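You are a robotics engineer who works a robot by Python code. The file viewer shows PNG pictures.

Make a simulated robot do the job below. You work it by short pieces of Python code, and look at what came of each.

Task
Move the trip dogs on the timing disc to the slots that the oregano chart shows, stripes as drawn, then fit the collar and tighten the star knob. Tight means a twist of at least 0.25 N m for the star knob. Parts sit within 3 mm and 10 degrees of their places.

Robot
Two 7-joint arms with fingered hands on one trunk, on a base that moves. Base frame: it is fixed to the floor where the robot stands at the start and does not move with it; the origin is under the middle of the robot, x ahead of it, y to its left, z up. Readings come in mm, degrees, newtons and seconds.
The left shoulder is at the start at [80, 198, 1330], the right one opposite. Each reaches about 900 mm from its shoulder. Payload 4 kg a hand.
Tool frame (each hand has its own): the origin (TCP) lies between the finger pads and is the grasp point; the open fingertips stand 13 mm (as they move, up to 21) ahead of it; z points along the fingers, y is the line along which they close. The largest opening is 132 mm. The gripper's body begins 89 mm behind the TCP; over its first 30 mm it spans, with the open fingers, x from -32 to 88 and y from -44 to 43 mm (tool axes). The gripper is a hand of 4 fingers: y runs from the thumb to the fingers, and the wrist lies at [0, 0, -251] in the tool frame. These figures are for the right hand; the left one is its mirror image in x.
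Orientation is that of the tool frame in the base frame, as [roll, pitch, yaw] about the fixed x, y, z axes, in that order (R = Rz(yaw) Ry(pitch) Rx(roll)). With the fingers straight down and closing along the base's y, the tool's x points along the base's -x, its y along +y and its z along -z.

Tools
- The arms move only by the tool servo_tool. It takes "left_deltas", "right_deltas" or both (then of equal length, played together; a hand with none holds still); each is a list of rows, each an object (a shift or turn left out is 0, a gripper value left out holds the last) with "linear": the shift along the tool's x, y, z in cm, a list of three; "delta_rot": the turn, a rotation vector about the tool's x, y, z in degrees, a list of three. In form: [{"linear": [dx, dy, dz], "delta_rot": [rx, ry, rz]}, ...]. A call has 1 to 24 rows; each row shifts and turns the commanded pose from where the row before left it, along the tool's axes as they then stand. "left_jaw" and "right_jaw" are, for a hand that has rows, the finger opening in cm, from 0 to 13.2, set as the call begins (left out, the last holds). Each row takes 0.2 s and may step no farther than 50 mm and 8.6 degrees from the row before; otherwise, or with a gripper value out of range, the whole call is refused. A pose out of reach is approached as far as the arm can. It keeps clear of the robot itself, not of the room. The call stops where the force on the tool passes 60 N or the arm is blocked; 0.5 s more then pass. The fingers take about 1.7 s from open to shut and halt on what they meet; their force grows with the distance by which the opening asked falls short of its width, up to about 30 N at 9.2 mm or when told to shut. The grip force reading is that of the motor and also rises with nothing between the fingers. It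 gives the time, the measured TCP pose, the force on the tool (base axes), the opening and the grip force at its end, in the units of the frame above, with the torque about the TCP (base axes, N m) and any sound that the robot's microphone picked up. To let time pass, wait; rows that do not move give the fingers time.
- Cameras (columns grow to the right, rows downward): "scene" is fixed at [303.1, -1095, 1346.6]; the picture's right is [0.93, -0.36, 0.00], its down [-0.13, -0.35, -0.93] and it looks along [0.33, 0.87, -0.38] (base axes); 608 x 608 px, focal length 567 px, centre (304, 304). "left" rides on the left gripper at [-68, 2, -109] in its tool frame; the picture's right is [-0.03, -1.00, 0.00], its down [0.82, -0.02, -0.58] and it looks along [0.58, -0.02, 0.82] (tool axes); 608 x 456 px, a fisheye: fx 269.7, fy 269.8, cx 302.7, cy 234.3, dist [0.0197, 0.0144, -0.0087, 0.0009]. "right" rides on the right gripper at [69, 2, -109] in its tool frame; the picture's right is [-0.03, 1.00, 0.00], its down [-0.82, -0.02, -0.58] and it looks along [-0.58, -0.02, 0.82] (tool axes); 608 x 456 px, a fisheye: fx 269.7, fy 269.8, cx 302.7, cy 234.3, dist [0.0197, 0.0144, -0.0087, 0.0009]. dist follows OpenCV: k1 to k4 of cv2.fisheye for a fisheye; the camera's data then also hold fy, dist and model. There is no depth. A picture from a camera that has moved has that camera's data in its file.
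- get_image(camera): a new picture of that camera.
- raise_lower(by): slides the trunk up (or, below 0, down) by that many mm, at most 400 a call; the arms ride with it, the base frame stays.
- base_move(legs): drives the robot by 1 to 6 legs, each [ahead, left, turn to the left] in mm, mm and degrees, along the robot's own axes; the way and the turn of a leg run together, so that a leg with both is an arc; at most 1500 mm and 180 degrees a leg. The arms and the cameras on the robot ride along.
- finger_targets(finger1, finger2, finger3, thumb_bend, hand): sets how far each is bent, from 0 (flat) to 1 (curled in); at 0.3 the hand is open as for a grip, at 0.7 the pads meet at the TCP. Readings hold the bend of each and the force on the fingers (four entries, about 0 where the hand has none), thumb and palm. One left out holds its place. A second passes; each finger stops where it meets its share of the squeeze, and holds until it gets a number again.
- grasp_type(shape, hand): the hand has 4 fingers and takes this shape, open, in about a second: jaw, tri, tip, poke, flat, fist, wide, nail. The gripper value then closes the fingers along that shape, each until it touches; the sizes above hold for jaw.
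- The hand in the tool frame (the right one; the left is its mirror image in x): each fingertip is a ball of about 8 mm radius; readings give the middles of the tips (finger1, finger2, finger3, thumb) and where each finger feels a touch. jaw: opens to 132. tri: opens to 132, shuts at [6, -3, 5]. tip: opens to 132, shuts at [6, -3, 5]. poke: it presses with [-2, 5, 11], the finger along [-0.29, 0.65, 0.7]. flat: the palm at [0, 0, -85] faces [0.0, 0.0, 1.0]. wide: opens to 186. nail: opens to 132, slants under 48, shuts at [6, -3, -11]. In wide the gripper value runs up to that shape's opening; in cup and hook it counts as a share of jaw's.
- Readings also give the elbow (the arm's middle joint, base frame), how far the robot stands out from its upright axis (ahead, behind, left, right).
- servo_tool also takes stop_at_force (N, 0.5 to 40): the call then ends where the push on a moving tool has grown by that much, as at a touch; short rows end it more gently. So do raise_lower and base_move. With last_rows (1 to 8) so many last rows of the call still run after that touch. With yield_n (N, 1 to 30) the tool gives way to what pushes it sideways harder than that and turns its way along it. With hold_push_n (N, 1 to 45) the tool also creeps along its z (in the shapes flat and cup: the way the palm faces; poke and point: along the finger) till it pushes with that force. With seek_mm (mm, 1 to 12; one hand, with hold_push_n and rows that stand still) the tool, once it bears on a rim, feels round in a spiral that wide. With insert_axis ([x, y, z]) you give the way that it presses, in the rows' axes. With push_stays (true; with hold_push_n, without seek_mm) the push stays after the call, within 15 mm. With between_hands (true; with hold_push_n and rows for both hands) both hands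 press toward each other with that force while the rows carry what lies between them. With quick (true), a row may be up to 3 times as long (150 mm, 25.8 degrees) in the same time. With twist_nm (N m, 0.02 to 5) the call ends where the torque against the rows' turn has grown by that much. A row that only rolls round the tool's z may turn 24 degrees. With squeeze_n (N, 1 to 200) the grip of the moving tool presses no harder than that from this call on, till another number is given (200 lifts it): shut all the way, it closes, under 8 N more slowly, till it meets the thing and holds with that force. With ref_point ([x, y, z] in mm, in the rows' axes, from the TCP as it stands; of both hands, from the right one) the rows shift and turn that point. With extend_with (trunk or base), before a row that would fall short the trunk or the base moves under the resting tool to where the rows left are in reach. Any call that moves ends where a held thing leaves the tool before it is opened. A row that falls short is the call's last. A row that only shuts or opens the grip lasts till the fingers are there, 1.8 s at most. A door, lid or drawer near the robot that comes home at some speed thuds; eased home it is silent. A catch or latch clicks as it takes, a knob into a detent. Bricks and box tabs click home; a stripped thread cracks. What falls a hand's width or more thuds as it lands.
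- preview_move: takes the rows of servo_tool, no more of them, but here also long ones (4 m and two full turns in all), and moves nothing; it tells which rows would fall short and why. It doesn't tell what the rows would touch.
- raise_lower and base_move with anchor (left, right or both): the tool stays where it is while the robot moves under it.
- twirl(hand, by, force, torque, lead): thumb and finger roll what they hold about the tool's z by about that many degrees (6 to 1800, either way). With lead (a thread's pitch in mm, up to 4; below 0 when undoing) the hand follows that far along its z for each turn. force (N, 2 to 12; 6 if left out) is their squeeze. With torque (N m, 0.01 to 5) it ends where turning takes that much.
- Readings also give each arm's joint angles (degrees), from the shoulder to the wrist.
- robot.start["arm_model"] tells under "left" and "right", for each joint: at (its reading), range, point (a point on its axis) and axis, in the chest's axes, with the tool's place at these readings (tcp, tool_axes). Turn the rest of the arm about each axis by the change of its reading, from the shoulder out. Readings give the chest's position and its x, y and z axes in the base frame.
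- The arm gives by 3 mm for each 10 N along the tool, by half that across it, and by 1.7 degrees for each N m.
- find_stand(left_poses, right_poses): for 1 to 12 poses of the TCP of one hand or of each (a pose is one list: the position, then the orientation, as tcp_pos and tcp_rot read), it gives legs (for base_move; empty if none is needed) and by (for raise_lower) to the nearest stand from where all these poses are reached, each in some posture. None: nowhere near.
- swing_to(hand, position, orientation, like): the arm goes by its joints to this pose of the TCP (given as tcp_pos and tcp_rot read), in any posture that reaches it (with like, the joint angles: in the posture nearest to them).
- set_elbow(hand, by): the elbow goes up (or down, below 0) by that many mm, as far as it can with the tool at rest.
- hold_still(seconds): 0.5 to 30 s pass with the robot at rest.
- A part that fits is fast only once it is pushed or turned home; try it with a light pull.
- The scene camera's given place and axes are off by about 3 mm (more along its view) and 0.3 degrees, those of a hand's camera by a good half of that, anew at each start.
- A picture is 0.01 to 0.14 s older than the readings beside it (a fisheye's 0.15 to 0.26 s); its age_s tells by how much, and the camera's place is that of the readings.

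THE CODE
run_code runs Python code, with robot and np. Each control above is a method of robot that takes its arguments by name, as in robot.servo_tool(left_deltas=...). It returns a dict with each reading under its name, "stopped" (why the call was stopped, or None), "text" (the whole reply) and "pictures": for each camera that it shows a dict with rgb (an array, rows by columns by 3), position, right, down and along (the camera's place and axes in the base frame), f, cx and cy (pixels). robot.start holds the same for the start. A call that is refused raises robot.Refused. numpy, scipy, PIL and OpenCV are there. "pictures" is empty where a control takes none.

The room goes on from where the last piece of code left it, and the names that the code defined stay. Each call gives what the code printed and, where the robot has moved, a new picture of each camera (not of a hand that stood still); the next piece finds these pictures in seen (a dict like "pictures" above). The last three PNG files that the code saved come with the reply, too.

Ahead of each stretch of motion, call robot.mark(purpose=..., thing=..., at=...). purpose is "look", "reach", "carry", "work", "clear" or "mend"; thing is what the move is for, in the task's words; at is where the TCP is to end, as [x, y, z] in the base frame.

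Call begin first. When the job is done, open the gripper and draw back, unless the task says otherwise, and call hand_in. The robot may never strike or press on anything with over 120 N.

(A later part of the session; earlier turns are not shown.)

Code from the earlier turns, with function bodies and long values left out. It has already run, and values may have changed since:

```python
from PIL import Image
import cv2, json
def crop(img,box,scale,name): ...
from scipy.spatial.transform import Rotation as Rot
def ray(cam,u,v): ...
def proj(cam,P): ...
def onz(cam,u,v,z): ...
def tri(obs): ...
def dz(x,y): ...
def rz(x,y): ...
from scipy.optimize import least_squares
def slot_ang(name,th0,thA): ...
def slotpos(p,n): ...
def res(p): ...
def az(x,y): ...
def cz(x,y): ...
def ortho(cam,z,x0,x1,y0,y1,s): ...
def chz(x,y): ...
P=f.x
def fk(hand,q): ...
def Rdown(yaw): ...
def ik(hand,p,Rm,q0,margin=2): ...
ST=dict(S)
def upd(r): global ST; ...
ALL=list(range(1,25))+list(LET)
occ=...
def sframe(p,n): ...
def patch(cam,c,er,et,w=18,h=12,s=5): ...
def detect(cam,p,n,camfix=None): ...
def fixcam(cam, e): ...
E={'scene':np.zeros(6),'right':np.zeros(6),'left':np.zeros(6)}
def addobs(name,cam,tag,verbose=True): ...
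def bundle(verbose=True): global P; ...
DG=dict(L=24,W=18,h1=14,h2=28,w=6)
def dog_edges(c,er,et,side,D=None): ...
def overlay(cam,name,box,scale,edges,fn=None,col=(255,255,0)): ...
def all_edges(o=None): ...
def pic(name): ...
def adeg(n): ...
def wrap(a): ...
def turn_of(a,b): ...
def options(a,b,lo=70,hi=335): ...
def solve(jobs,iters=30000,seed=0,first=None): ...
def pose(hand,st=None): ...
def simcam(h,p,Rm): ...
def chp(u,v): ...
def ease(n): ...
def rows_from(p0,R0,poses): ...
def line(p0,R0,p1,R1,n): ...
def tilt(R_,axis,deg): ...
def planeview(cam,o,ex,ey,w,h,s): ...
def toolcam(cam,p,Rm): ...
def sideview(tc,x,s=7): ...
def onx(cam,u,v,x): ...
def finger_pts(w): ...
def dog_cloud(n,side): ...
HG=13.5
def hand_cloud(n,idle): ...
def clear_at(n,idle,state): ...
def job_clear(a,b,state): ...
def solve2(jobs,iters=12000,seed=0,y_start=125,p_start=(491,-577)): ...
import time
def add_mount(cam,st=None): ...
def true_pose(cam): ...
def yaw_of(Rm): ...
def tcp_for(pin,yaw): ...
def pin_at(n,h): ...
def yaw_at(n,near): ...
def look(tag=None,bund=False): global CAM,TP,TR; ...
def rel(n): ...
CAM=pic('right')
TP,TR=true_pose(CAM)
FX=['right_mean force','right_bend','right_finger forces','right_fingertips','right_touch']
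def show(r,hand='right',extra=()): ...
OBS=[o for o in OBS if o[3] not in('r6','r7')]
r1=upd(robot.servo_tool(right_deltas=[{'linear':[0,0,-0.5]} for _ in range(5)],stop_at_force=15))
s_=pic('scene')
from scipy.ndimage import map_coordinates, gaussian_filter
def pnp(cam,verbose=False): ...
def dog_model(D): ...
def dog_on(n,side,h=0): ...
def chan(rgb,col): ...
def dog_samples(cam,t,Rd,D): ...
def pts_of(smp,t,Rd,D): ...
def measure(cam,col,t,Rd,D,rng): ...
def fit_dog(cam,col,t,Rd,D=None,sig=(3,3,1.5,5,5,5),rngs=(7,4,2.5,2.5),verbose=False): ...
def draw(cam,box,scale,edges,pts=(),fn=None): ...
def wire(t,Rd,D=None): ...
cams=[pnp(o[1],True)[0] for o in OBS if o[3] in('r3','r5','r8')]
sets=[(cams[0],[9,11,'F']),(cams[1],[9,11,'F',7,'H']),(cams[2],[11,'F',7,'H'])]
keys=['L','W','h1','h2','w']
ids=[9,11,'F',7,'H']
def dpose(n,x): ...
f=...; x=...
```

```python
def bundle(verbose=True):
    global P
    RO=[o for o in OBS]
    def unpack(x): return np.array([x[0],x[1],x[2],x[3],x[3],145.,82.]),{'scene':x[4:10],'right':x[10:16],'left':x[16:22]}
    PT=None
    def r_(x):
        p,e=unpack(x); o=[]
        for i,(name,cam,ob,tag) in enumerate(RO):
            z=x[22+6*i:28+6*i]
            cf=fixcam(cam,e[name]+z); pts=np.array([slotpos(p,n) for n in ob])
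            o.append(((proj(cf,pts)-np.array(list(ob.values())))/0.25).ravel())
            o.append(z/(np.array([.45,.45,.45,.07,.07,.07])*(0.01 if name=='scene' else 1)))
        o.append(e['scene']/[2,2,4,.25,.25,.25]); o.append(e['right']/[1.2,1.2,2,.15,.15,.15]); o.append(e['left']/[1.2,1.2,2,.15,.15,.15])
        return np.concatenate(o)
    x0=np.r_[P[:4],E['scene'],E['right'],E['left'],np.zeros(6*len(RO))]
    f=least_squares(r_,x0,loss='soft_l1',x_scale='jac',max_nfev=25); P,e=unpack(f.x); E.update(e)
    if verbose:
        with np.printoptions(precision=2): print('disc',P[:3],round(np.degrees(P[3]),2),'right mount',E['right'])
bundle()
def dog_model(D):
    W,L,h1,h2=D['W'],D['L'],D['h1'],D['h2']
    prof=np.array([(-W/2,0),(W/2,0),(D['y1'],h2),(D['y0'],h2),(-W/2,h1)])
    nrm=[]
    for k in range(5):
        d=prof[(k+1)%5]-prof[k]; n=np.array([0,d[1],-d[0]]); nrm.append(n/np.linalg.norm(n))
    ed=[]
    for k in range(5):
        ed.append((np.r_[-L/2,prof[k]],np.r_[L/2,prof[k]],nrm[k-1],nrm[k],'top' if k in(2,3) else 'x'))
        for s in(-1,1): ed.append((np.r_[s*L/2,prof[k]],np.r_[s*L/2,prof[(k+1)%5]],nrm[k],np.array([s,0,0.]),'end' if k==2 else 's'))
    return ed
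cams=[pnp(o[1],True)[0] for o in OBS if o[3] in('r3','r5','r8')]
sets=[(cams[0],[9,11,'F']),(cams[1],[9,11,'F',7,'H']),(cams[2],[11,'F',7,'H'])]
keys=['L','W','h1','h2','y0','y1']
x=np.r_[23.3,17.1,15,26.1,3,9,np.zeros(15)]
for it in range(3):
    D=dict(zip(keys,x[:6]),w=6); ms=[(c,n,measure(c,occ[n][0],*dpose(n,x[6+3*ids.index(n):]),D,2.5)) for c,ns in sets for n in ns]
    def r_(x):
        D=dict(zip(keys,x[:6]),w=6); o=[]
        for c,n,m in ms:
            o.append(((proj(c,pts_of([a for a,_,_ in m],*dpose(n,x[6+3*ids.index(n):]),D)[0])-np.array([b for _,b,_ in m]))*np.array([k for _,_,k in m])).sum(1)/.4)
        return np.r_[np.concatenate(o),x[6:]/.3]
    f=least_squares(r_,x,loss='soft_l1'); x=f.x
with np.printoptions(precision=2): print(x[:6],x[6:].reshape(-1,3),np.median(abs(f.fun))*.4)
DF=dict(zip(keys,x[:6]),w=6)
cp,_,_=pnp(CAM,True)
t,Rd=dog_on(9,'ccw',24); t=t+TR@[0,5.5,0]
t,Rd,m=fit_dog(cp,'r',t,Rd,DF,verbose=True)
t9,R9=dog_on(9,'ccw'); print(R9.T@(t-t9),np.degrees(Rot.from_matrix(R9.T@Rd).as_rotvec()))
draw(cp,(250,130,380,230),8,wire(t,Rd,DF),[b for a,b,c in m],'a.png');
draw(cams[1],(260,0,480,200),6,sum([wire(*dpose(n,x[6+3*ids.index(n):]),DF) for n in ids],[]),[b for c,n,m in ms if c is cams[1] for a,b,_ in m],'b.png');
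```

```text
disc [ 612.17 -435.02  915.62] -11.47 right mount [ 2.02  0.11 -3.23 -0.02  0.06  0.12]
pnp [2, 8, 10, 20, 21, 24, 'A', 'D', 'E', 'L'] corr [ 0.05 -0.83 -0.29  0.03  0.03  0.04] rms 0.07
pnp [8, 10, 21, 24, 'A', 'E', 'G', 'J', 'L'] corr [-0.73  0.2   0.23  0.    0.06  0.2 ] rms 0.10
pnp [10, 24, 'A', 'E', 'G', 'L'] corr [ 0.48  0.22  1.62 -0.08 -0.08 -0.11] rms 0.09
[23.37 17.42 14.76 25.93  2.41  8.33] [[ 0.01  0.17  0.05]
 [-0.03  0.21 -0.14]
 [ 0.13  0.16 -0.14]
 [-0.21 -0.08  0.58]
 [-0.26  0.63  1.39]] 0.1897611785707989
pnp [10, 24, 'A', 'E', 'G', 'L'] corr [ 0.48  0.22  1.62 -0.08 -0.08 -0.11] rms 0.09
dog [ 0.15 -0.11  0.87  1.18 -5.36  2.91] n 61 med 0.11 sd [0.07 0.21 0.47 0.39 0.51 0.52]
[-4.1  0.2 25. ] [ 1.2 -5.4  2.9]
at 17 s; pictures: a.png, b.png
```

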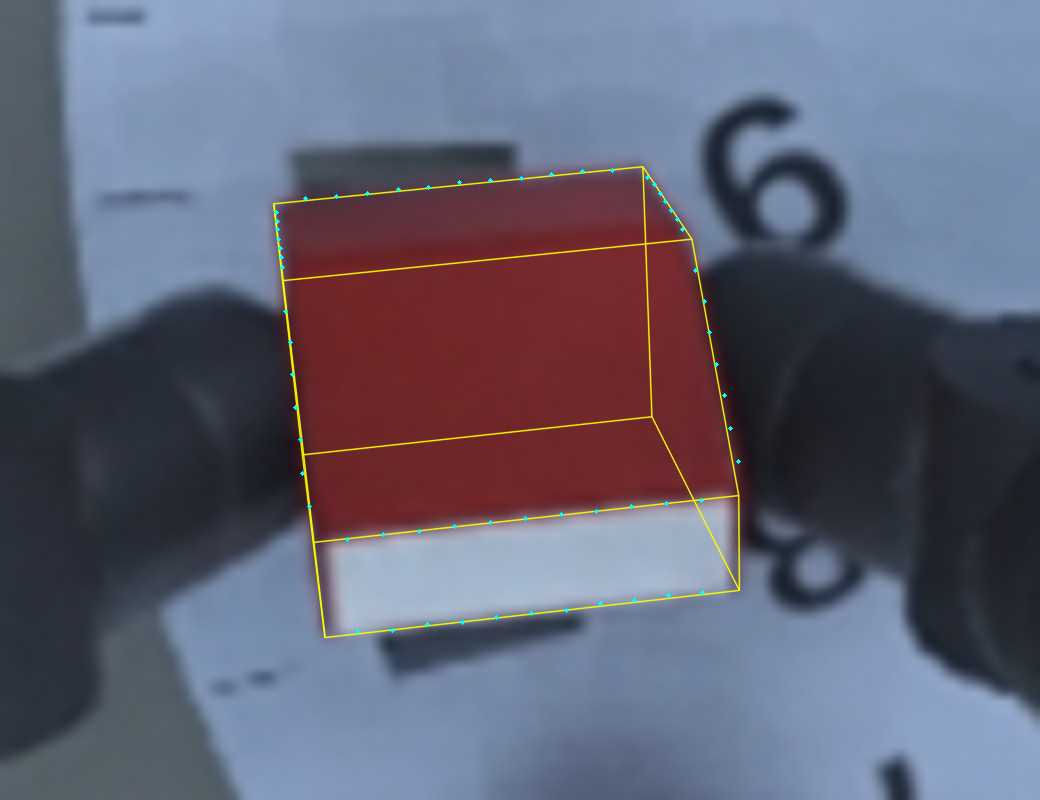

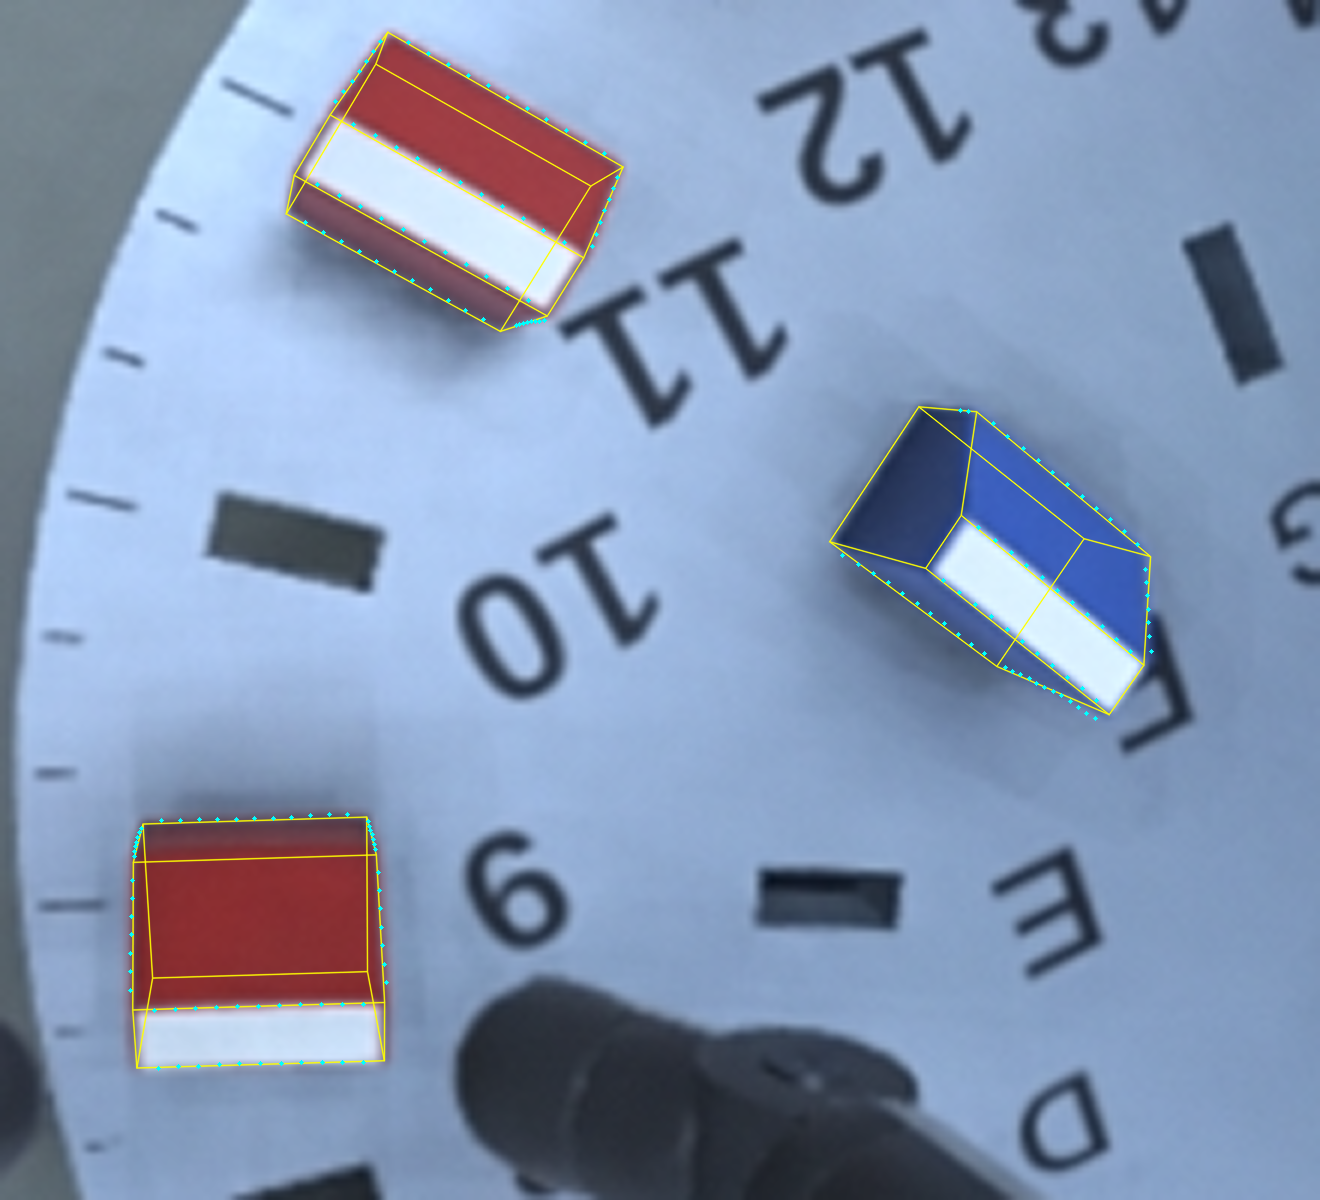

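```python
print([ (n,sorted(set(a[0] for a,_,_ in m))) for c,n,m in ms if c is cams[1]])
def camR(c): return Rot.from_matrix(np.array([c['right'],c['down'],c['along']]).T).as_matrix()
def tool_from(cp,raw):
    # tool pose that goes with the picture-fitted camera pose cp
    p,Rm=true_pose(raw); cf=fixcam(raw,E['right']); dR=camR(cp)@camR(cf).T
    return cp['position']+dR@(p-cf['position']),dR@Rm
def sense(col=None,verbose=True,settle=0.5):
    global CAM,CP,TP,TR,HELD,DT,DR,DM
    time.sleep(settle); CAM=pic('right'); CP,ob,e=pnp(CAM,verbose); TP,TR=tool_from(CP,CAM)
    if col:
        DT,DR,DM=fit_dog(CP,col,TP+TR@HELD[0],TR@HELD[1],DF,verbose=verbose); HELD=(TR.T@(DT-TP),TR.T@DR)
def tcp_for_dog(n,side,h):
    t,Rd=dog_on(n,side,h); Rm=Rd@HELD[1].T; return t-Rm@HELD[0],Rm
def dog_err(n,side):
    t,Rd=dog_on(n,side); tip=Rd.T@(DT+DR@[0,0,-10]-t)
    with np.printoptions(precision=2): print('dog vs slot',n,'base',Rd.T@(DT-t),'tongue',tip,'rot',np.degrees(Rot.from_matrix(Rd.T@DR).as_rotvec()))
TP,TR=tool_from(cp,CAM); HELD=(TR.T@(t-TP),TR.T@Rd); print(HELD[0])
p1,R1=tcp_for_dog(8,'ccw',18)
r1=upd(robot.servo_tool(right_deltas=rows_from(TP,TR,line(TP,TR,p1,R1,4)))); show(r1,extra=FX)
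sense('r'); dog_err(8,'ccw')
draw(CP,(250,130,380,230),7,wire(DT,DR,DF),[b for a,b,c in DM],'a.png');
s_=pic('scene'); crop(s_['rgb'],(290,390,390,490),8,'b.png')
```

```text
[(9, [0, 6, 9, 10, 11, 13, 14]), (11, [3, 4, 6, 9, 10, 11, 12]), ('F', [3, 4, 6, 9, 10, 12, 14]), (7, [2, 3, 4, 6, 9, 10, 12, 14]), ('H', [0, 2, 5, 6, 9, 10, 13])]
[18.6  4.5 17.5]
t 17.9; stopped None; tcp_pos [561.0, -580.5, 950.3]; tcp_rot [174.3, -1.3, 150.3]; force [-0.1, 0.1, -0.3]; ft_torque [0.01, 0.01, 0.0]; width 18.7; grasp_force 15.5; joint angles [17.7, -13.3, 63.4, 60.5, 127.7, 145.6, 34.9]; bend [0.6, 0.0, 0.0, 0.69]; finger forces [15.7, 0.0, 0.1, 0.0, 15.7, 0.0]; fingertips [[18.0, 22.7, 8.3], [-18.6, 103.8, -12.5], [-19.2, -102.8, -12.9], [17.3, -10.5, 5.4]]; touch [[17.8, 18.0, 9.6], None, None, [18.1, -5.3, 5.7]]
pnp [10, 20, 21, 24, 'A', 'E', 'G', 'J', 'L'] corr [-0.83  0.07 -0.12  0.1  -0.04 -0.07] rms 0.10
dog [-0.01 -0.07  0.23 -0.05 -0.25 -0.26] n 61 med 0.09 sd [0.08 0.19 0.45 0.38 0.49 0.5 ]
dog vs slot 8 base [-0.1  -0.45 18.78] tongue [-0.04 -0.52  8.78] rot [-0.4  -0.36 -0.52]
at 18 s; pictures: scene, right, a.png, b.png
```

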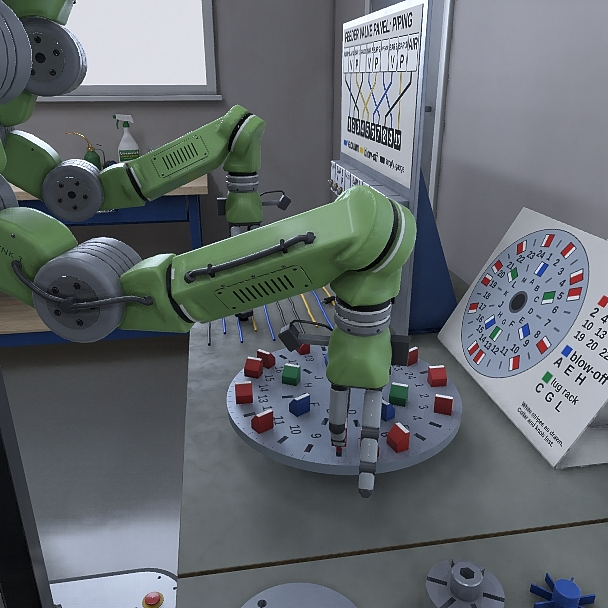

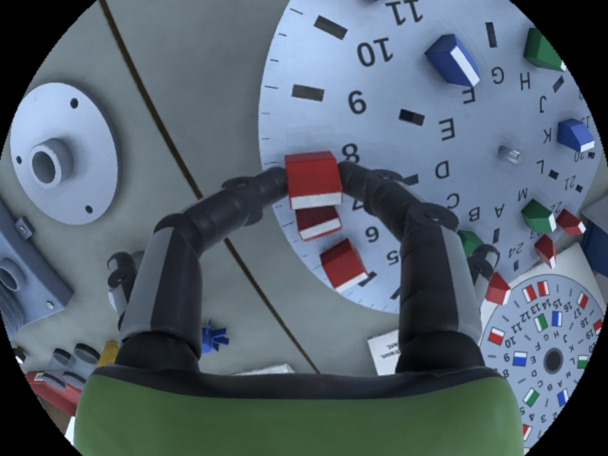

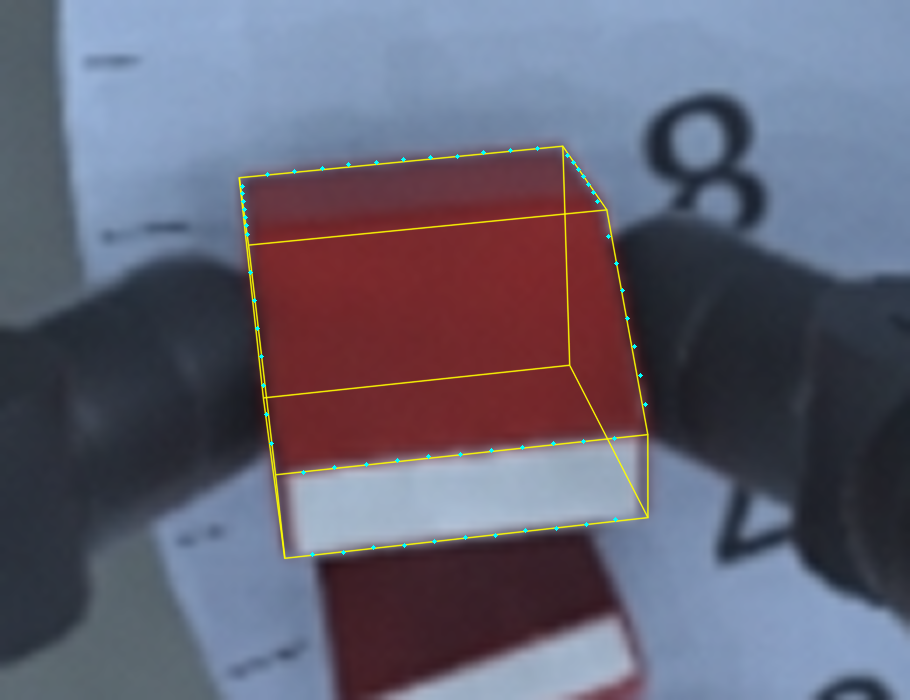

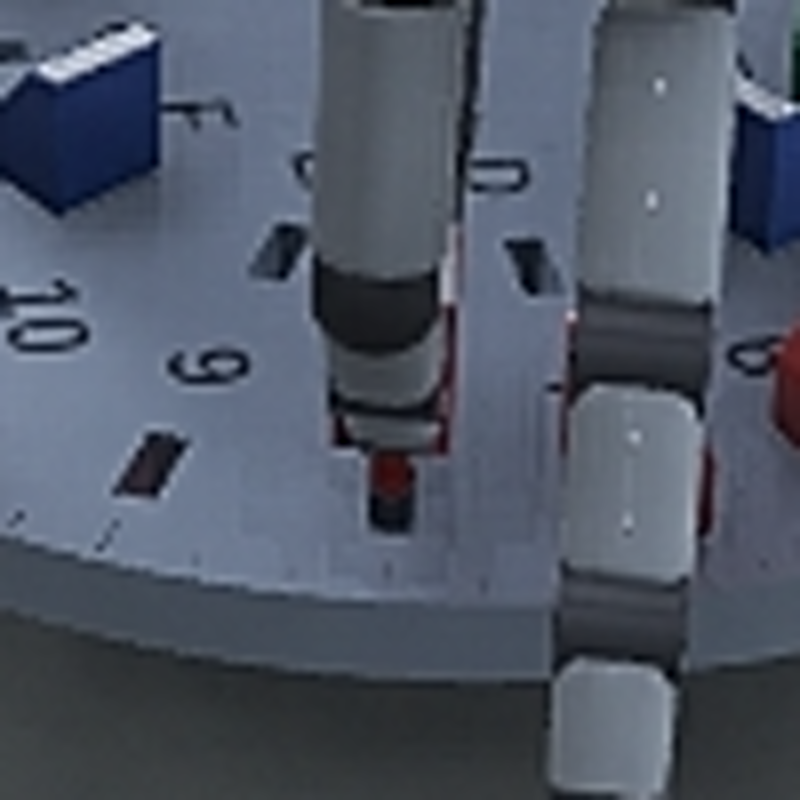

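```python
poses=[tcp_for_dog(8,'ccw',h) for h in (14.5,10,5,1,-1.5)]
r1=upd(robot.servo_tool(right_deltas=rows_from(TP,TR,poses),stop_at_force=5)); show(r1,extra=FX); print(r1['text'][:300])
sense('r'); dog_err(8,'ccw')
draw(CP,(250,130,380,230),7,wire(DT,DR,DF),[b for a,b,c in DM],'a.png');
s_=pic('scene'); crop(s_['rgb'],(290,390,390,490),8,'b.png')
```

```text
t 19.2; stopped None; tcp_pos [561.9, -581.0, 933.5]; tcp_rot [174.4, -0.8, 150.9]; force [-1.4, -1.7, 4.0]; ft_torque [0.05, 0.1, 0.05]; width 18.6; grasp_force 16.5; joint angles [17.8, -12.4, 59.0, 62.4, 131.1, 141.4, 37.5]; bend [0.6, 0.0, 0.0, 0.69]; finger forces [16.0, 0.0, 0.0, 0.0, 16.4, 0.0]; fingertips [[18.0, 22.7, 8.3], [-18.6, 103.8, -12.5], [-19.2, -102.8, -12.9], [17.3, -10.5, 5.4]]; touch [[18.3, 18.5, 9.3], None, None, [18.3, -5.7, 6.4]]
t: 19.2
left_tcp_pos: [571.9, -59.4, 1000.7]
left_tcp_rot: [179.9, -0.1, 169.0]
left_force: [0.7, -0.3, -0.7]
left_ft_torque: [0.01, -0.01, 0.02]
left_width: 131.9
left_grasp_force: 0.0
left_shape: jaw
left_bend: [0.3, 0.3, 0.3, 0.3]
left_finger forces: [0.0, 0.1, 0.1, 0.1, 0.0, 0.1]
left_fingertips
pnp [21, 24, 'A', 'E', 'G', 'L'] corr [ 0.07  0.89 -0.71  0.01 -0.01  0.01] rms 0.16
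dog [ 0.   -0.15  0.18 -1.13  0.28 -0.06] n 61 med 0.10 sd [0.08 0.19 0.44 0.38 0.49 0.51]
dog vs slot 8 base [-0.42  0.13  1.52] tongue [-0.42 -0.04 -8.48] rot [-0.93  0.03 -0.06]
at 19 s; pictures: scene, right, a.png, b.png
```

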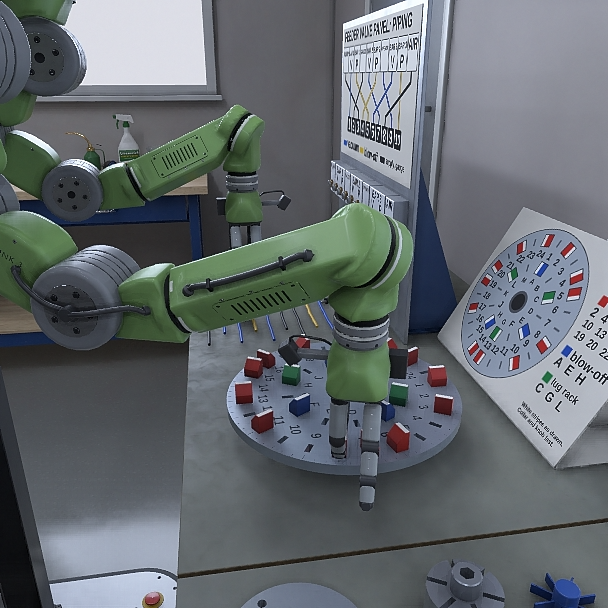

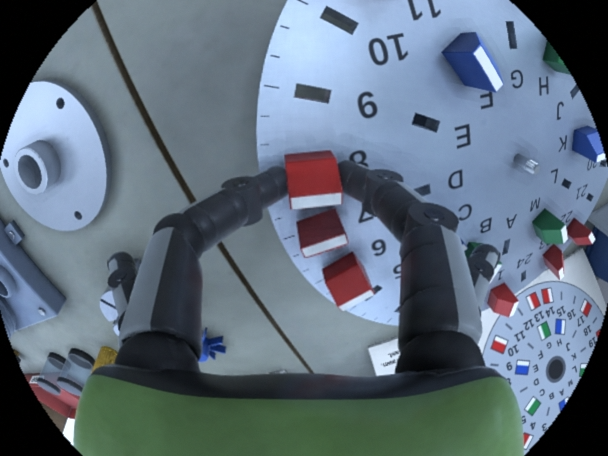

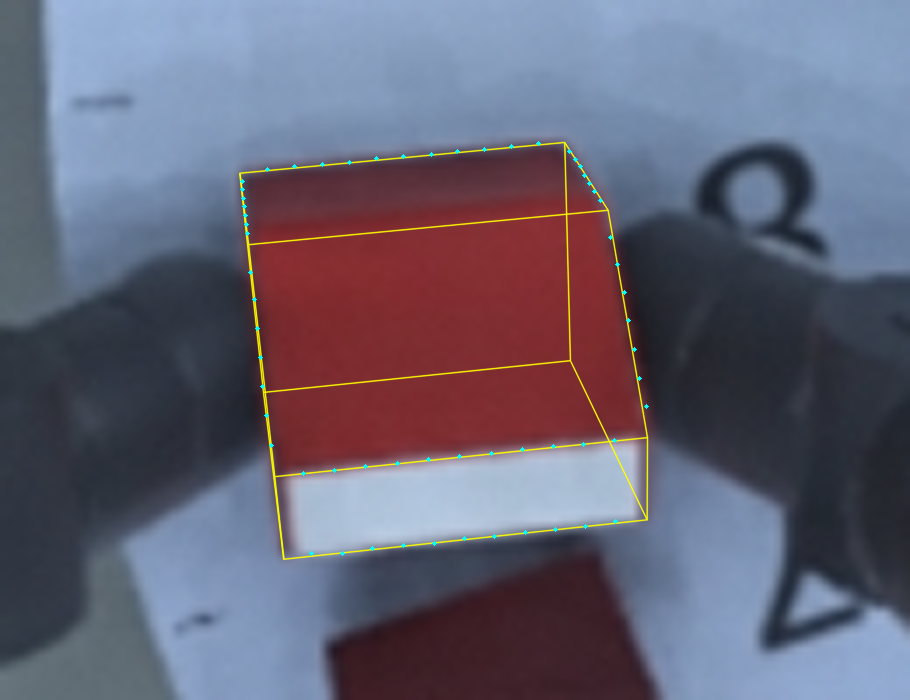

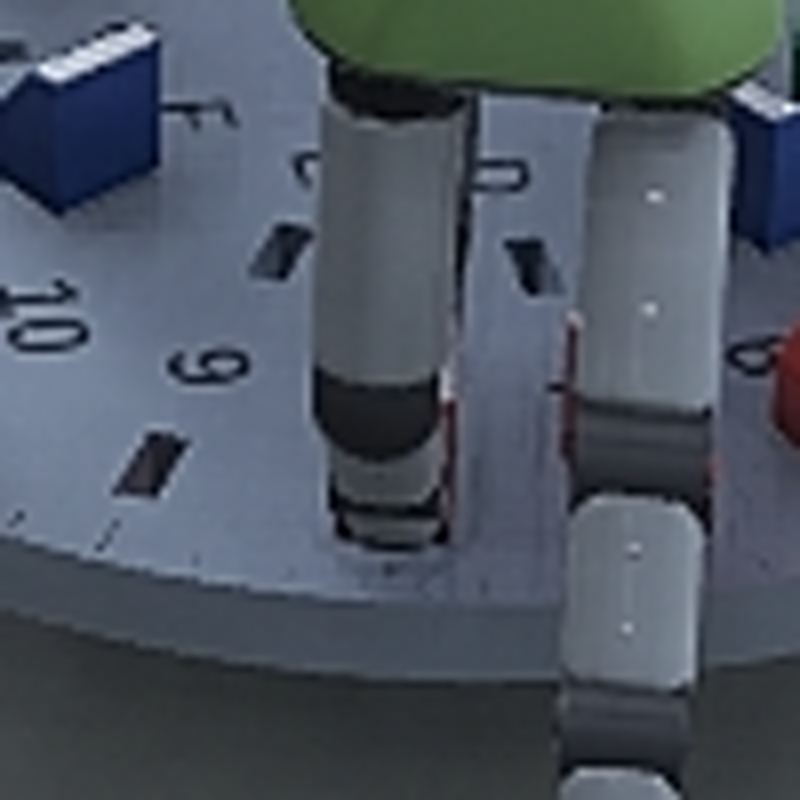

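```python
robot.mark(purpose='clear',thing='red trip dog in slot 8',at=(TP+[0,0,38]).tolist())
r1=upd(robot.finger_targets(finger1=0.55,thumb_bend=0.59,hand='right')); show(r1,extra=FX)
del occ[9]; occ[8]=('r','ccw')
sense(); 
PIN=np.array([-18.2,0,5.2])
p1,R1=tcp_for(pin_at(7,56),yaw_at(7,168))
pu=TP+[0,0,36]
poses=[(TP+[0,0,14],TR),(pu,TR)]+line(pu,TR,p1,R1,4)
assert min(ST['right_finger forces'])<1 and max(ST['right_finger forces'])<1.5
robot.mark(purpose='reach',thing='red trip dog in slot 7',at=tcp_for(pin_at(7,HG),yaw_at(7,168))[0].tolist())
r1=upd(robot.servo_tool(right_deltas=rows_from(TP,TR,poses))); show(r1,extra=FX)
r1=upd(robot.finger_targets(finger1=0.0,thumb_bend=0.0,finger2=0.6,finger3=0.6,hand='right')); show(r1,extra=FX)
sense(); print(rel(7))
t,Rd,m=fit_dog(CP,'r',*dog_on(8,'ccw'),DF,verbose=True)
draw(CP,(180,20,440,250),5,wire(*dog_on(8,'ccw'),DF)+wire(*dog_on(7,'cw'),DF),[],'a.png');
```

```text
t 20.4; stopped None; tcp_pos [561.1, -580.3, 931.1]; tcp_rot [174.3, -0.7, 150.7]; force [1.1, 0.7, 0.2]; ft_torque [0.01, 0.05, 0.04]; width 41.1; grasp_force 0.2; joint angles [17.8, -12.4, 58.7, 62.6, 131.2, 141.1, 37.7]; mean force [-0.47, 0.17, 0.77]; bend [0.55, 0.0, 0.0, 0.6]; finger forces [0.0, 0.0, 0.1, 0.0, 0.0, 0.1]; fingertips [[17.4, 32.1, 6.9], [-18.0, 102.9, -12.4], [-19.2, -102.8, -12.9], [17.6, -23.7, 3.7]]
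pnp [9, 21, 24, 'A', 'E', 'G', 'L'] corr [-0.01 -0.22 -1.36  0.06  0.02 -0.14] rms 0.13
t 22.1; stopped None; tcp_pos [565.7, -575.2, 976.3]; tcp_rot [179.6, 0.0, 168.6]; force [0.3, -0.4, 1.0]; ft_torque [0.0, -0.01, 0.02]; width 40.4; grasp_force 0.1; joint angles [13.6, -15.8, 71.9, 56.1, 121.2, 146.9, 17.6]; bend [0.55, 0.0, 0.0, 0.6]; finger forces [0.0, 0.1, 0.1, 0.0, 0.0, 0.1]; fingertips [[18.1, 33.2, 5.0], [-18.0, 102.9, -12.4], [-19.2, -102.8, -12.9], [17.8, -23.0, 3.8]]
t 23.4; stopped None; tcp_pos [565.9, -575.5, 975.9]; tcp_rot [179.6, 0.0, 168.5]; force [-0.2, 1.0, -0.3]; ft_torque [-0.02, 0.03, -0.01]; width 162.0; grasp_force 0.0; joint angles [13.7, -15.7, 71.7, 56.1, 121.3, 146.8, 17.7]; mean force [-0.05, -0.15, -0.04]; bend [0.19, 0.41, 0.45, 0.32]; finger forces [0.0, 0.0, 0.0, 0.0, 0.0, 0.0]; fingertips [[18.1, 86.4, -2.7], [-17.5, 53.6, 11.4], [-18.0, -47.6, 12.6], [18.2, -89.7, -5.8]]
pnp [4, 9, 10, 17, 19, 20, 'A', 'D', 'E', 'G', 'J'] corr [-0.89  0.19  0.   -0.01 -0.06 -0.13] rms 0.10
pinch vs slot 7: radial 0.95 tang 0.27 height 54.80 yaw 0.03 tilt -0.43 -0.05
dog [0.91 0.13 1.81 0.28 0.33 0.06] n 61 med 0.07 sd [0.11 0.23 0.78 0.42 0.61 0.56]
at 23 s; pictures: scene, right, a.png
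```

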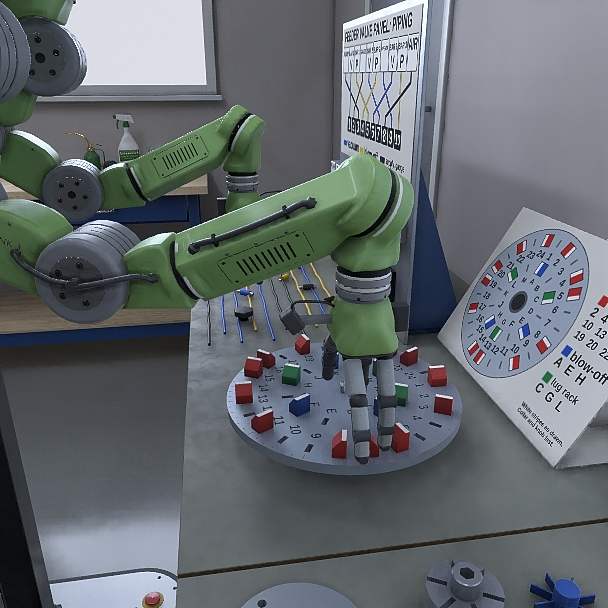

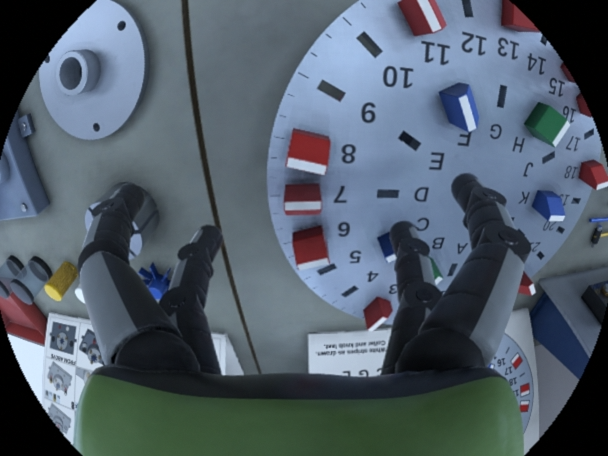

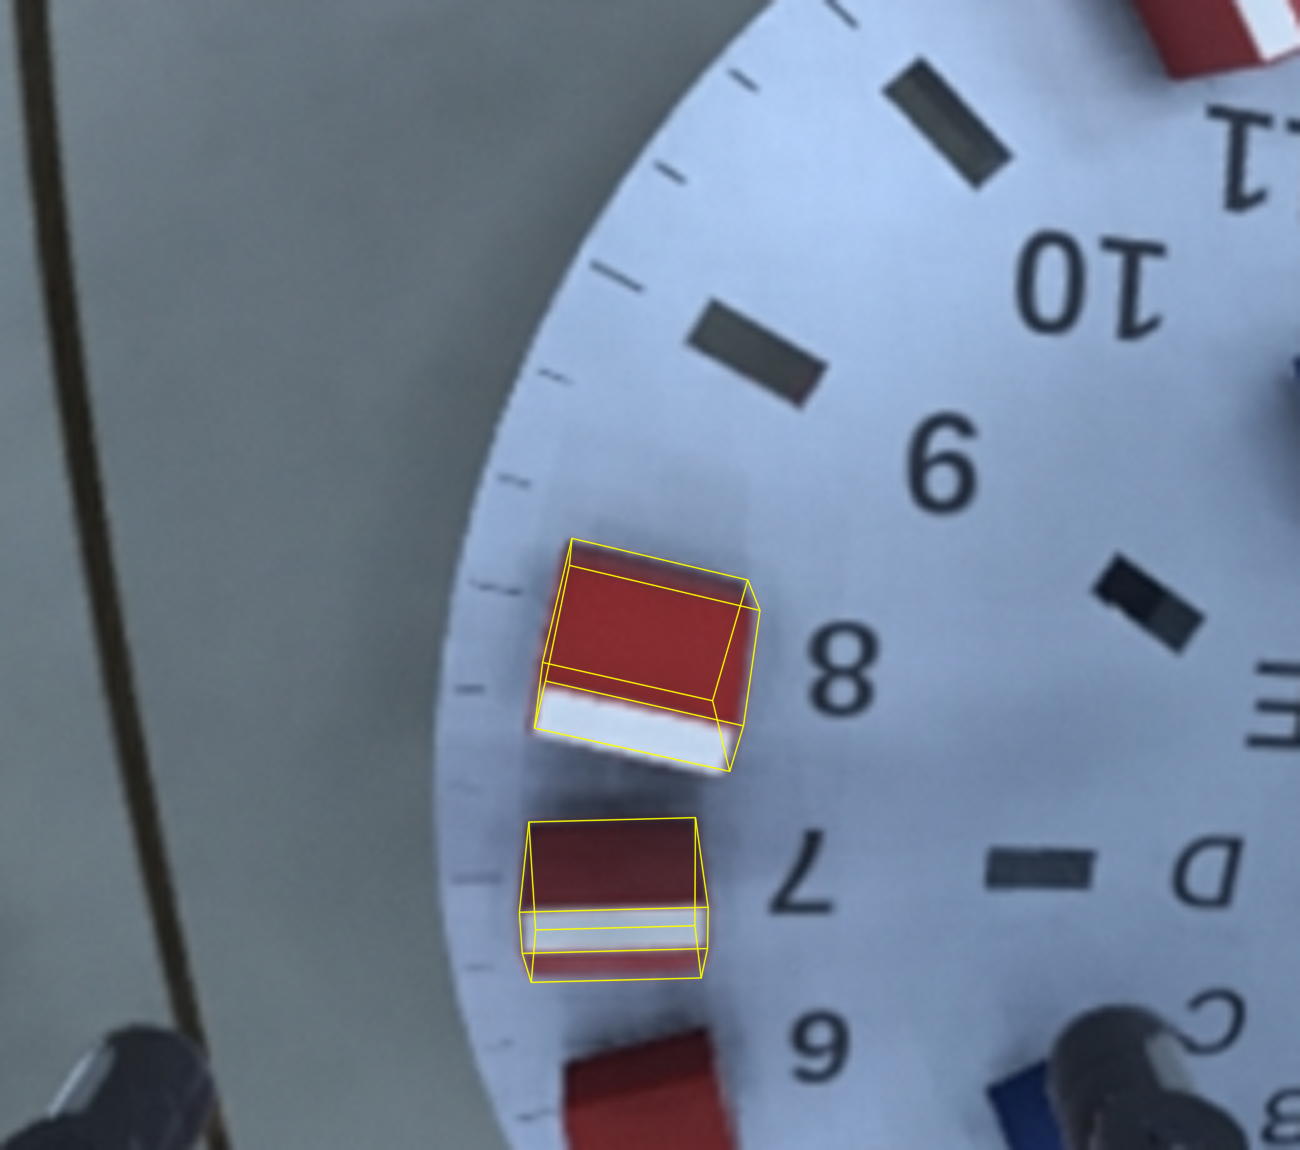

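```python
def scene_cam(k=4):
    cs=[pic('scene') for _ in range(k)]; c=dict(cs[0]); c['rgb']=np.mean([a['rgb'] for a in cs],0).round().astype(np.uint8); return fixcam(c,E['scene'])
sc_=scene_cam()
for n in (8,7,6,11,'F'):
    print(n,end=' hand: '); fit_dog(CP,occ[n][0],*dog_on(n,occ[n][1]),DF,rngs=(3,2.5,2.5),verbose=True)
for n in (8,11,3,'F'):
    print(n,end=' scene: '); fit_dog(sc_,occ[n][0],*dog_on(n,occ[n][1]),DF,sig=(1,1,3,1,1,1),rngs=(2.5,2),verbose=True)
draw(sc_,(240,395,420,470),8,sum([wire(*dog_on(n,occ[n][1]),DF) for n in (8,11,'F',6)],[]),[],'a.png');
```

```text
8 hand: dog [1.   0.01 2.27 0.52 1.67 0.15] n 67 med 0.16 sd [0.13 0.29 0.97 0.48 0.55 0.51]
7 hand: dog [-0.03  0.15 -0.16  0.14 -0.04 -0.09] n 82 med 0.23 sd [0.08 0.35 0.66 0.41 0.63 0.63]
6 hand: dog [-0.09 -0.6   1.26  0.65 -2.3  -2.59] n 62 med 0.18 sd [0.27 0.97 1.28 1.03 0.75 0.85]
11 hand: dog [-0.41 -1.58 -3.51  0.82 -1.79  0.04] n 67 med 0.25 sd [0.1  0.44 0.9  0.34 0.73 0.71]
F hand: dog [-2.84 -2.18 -4.7   0.76 -4.98  2.86] n 64 med 0.24 sd [0.67 0.6  1.2  0.35 1.68 1.  ]
8 scene: dog [ 0.08  0.82  0.09 -0.05 -0.29 -1.17] n 78 med 0.15 sd [0.96 0.09 0.74 0.42 1.02 0.61]
11 scene: dog [-0.36 -0.15  0.2  -0.83  0.41  0.91] n 67 med 0.10 sd [0.57 0.83 0.69 0.72 0.85 1.13]
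3 scene: dog [ 0.04 -0.1   0.35 -1.4   0.13 -0.18] n 60 med 0.05 sd [0.16 0.98 0.63 1.09 0.65 0.72]
F scene: dog [-0.01 -0.17  0.49 -1.79 -0.48 -0.17] n 49 med 0.09 sd [0.65 0.77 0.66 0.9  0.9  0.91]
at 23 s; pictures: a.png
```

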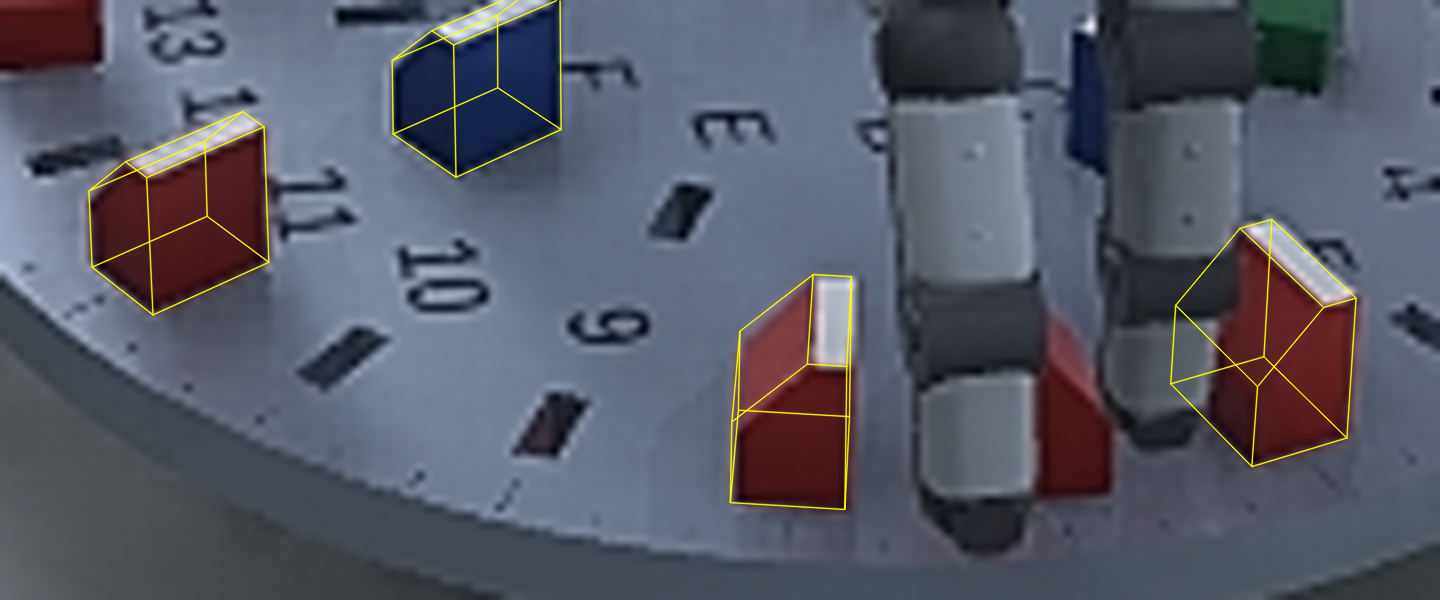

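```python
p1,R1=tcp_for(pin_at(7,40),yaw_at(7,168))
r1=upd(robot.servo_tool(right_deltas=rows_from(TP,TR,line(TP,TR,p1,R1,5)))); show(r1,extra=FX)
sense(); print(rel(7))
```

```text
t 24.9; stopped None; tcp_pos [565.7, -573.6, 961.2]; tcp_rot [-180.0, -0.3, 168.5]; force [0.0, -0.4, 1.0]; ft_torque [-0.04, -0.01, 0.0]; width 187.0; grasp_force 0.0; joint angles [13.3, -15.3, 68.8, 57.5, 122.7, 144.5, 19.9]; bend [0.0, 0.59, 0.6, 0.14]; finger forces [0.1, 0.0, 0.0, 0.0, 0.0, 0.0]; fingertips [[17.7, 103.5, -14.0], [-18.2, 26.3, 6.8], [-18.3, -24.8, 6.1], [18.2, -98.3, -10.6]]
pnp [4, 9, 10, 19, 20, 21, 'D', 'E', 'G', 'J'] corr [ 0.82 -0.76  1.28 -0.02 -0.03 -0.16] rms 0.08
pinch vs slot 7: radial 0.22 tang -0.42 height 40.81 yaw -0.03 tilt 0.01 0.29
at 25 s; pictures: scene, right
```

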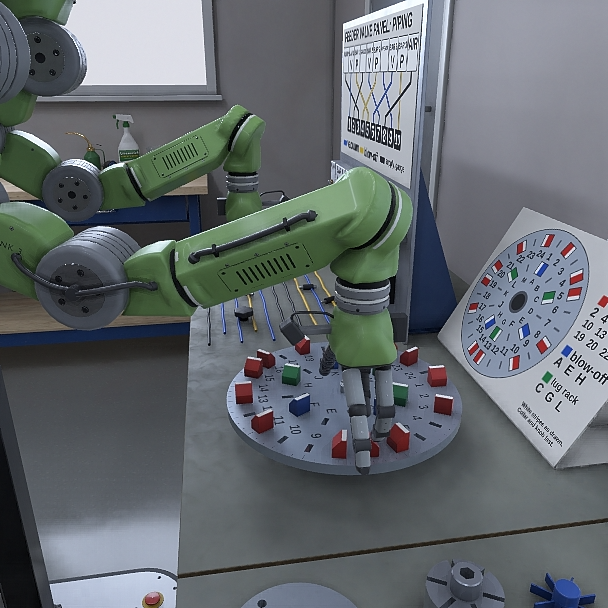

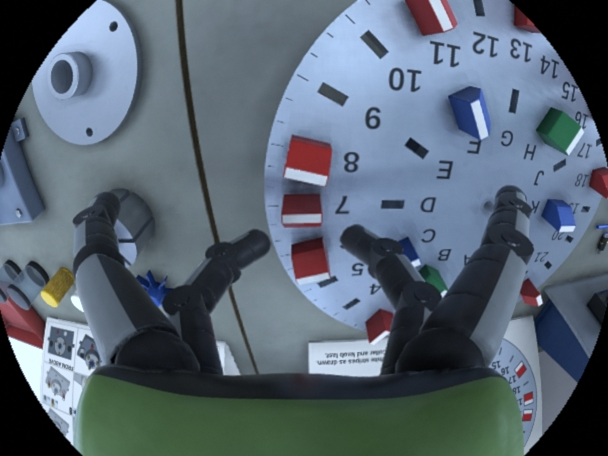

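```python
HG=14.0
p1,R1=tcp_for(pin_at(7,HG),yaw_at(7,168))
r1=upd(robot.servo_tool(right_deltas=rows_from(TP,TR,line(TP,TR,p1,R1,3)))); show(r1,extra=FX)
sense(); print(rel(7))
t,Rd=dog_on(7,'cw'); HELD=(TR.T@(t-TP),TR.T@Rd)
t,Rd,m=fit_dog(CP,'r',t,Rd,DF,rngs=(3,2.5,2.5),verbose=True)
r1=upd(robot.finger_targets(finger2=0.7,finger3=0.7,hand='right')); show(r1,extra=FX)
sense('r'); dog_err(7,'cw'); print(rel(7))
draw(CP,(240,180,370,280),7,wire(DT,DR,DF),[b for a,b,c in DM],'a.png');
```

```text
t 25.9; stopped None; tcp_pos [567.1, -574.3, 934.8]; tcp_rot [180.0, 0.3, 168.6]; force [-0.7, 0.4, 0.9]; ft_torque [0.0, 0.01, 0.02]; width 187.0; grasp_force 0.0; joint angles [13.2, -14.2, 62.5, 60.4, 126.9, 138.9, 24.2]; bend [0.0, 0.6, 0.6, 0.14]; finger forces [0.0, 0.1, 0.0, 0.1, 0.0, 0.1]; fingertips [[17.7, 103.5, -14.0], [-18.0, 25.0, 5.8], [-18.3, -24.8, 6.1], [18.2, -98.3, -10.6]]
pnp [4, 9, 10, 20, 21, 'D', 'E', 'G', 'J', 'L'] corr [ 0.38 -0.21 -0.86  0.02 -0.04 -0.11] rms 0.11
pinch vs slot 7: radial 0.35 tang 0.34 height 15.53 yaw -0.04 tilt 0.07 -0.22
dog [-0.17 -0.05 -0.29 -0.22  0.04 -0.5 ] n 68 med 0.24 sd [0.1  0.35 0.49 0.33 0.55 0.69]
t 27.0; stopped None; tcp_pos [566.6, -574.1, 936.6]; tcp_rot [-179.8, 0.4, 168.6]; force [-1.3, -0.3, 3.6]; ft_torque [-0.02, -0.02, 0.01]; width 187.0; grasp_force 7.2; joint angles [13.2, -14.3, 62.7, 60.5, 126.9, 138.9, 24.2]; mean force [-0.15, 0.28, 1.39]; bend [0.0, 0.63, 0.63, 0.14]; finger forces [0.0, 7.3, 6.9, 0.1, 0.0, 0.0]; fingertips [[17.7, 103.5, -14.0], [-18.5, 17.1, 8.2], [-17.9, -18.7, 8.0], [18.2, -98.3, -10.6]]; touch [None, [-18.5, 12.2, 8.2], [-17.9, -12.3, 8.1], None]
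pnp [9, 10, 20, 21, 'D', 'E', 'G', 'J', 'L'] corr [-0.14 -0.15 -0.6  -0.03 -0.01 -0.06] rms 0.09
dog [-0.67  0.62 -0.27 -0.02  0.09 -0.89] n 68 med 0.35 sd [0.11 0.38 0.54 0.39 0.63 0.82]
dog vs slot 7 base [0.13 0.35 0.4 ] tongue [ 0.1   0.32 -9.6 ] rot [-0.18  0.17 -0.84]
pinch vs slot 7: radial -0.49 tang 0.56 height 16.20 yaw 0.01 tilt 0.16 -0.38
at 27 s; pictures: scene, right, a.png
```

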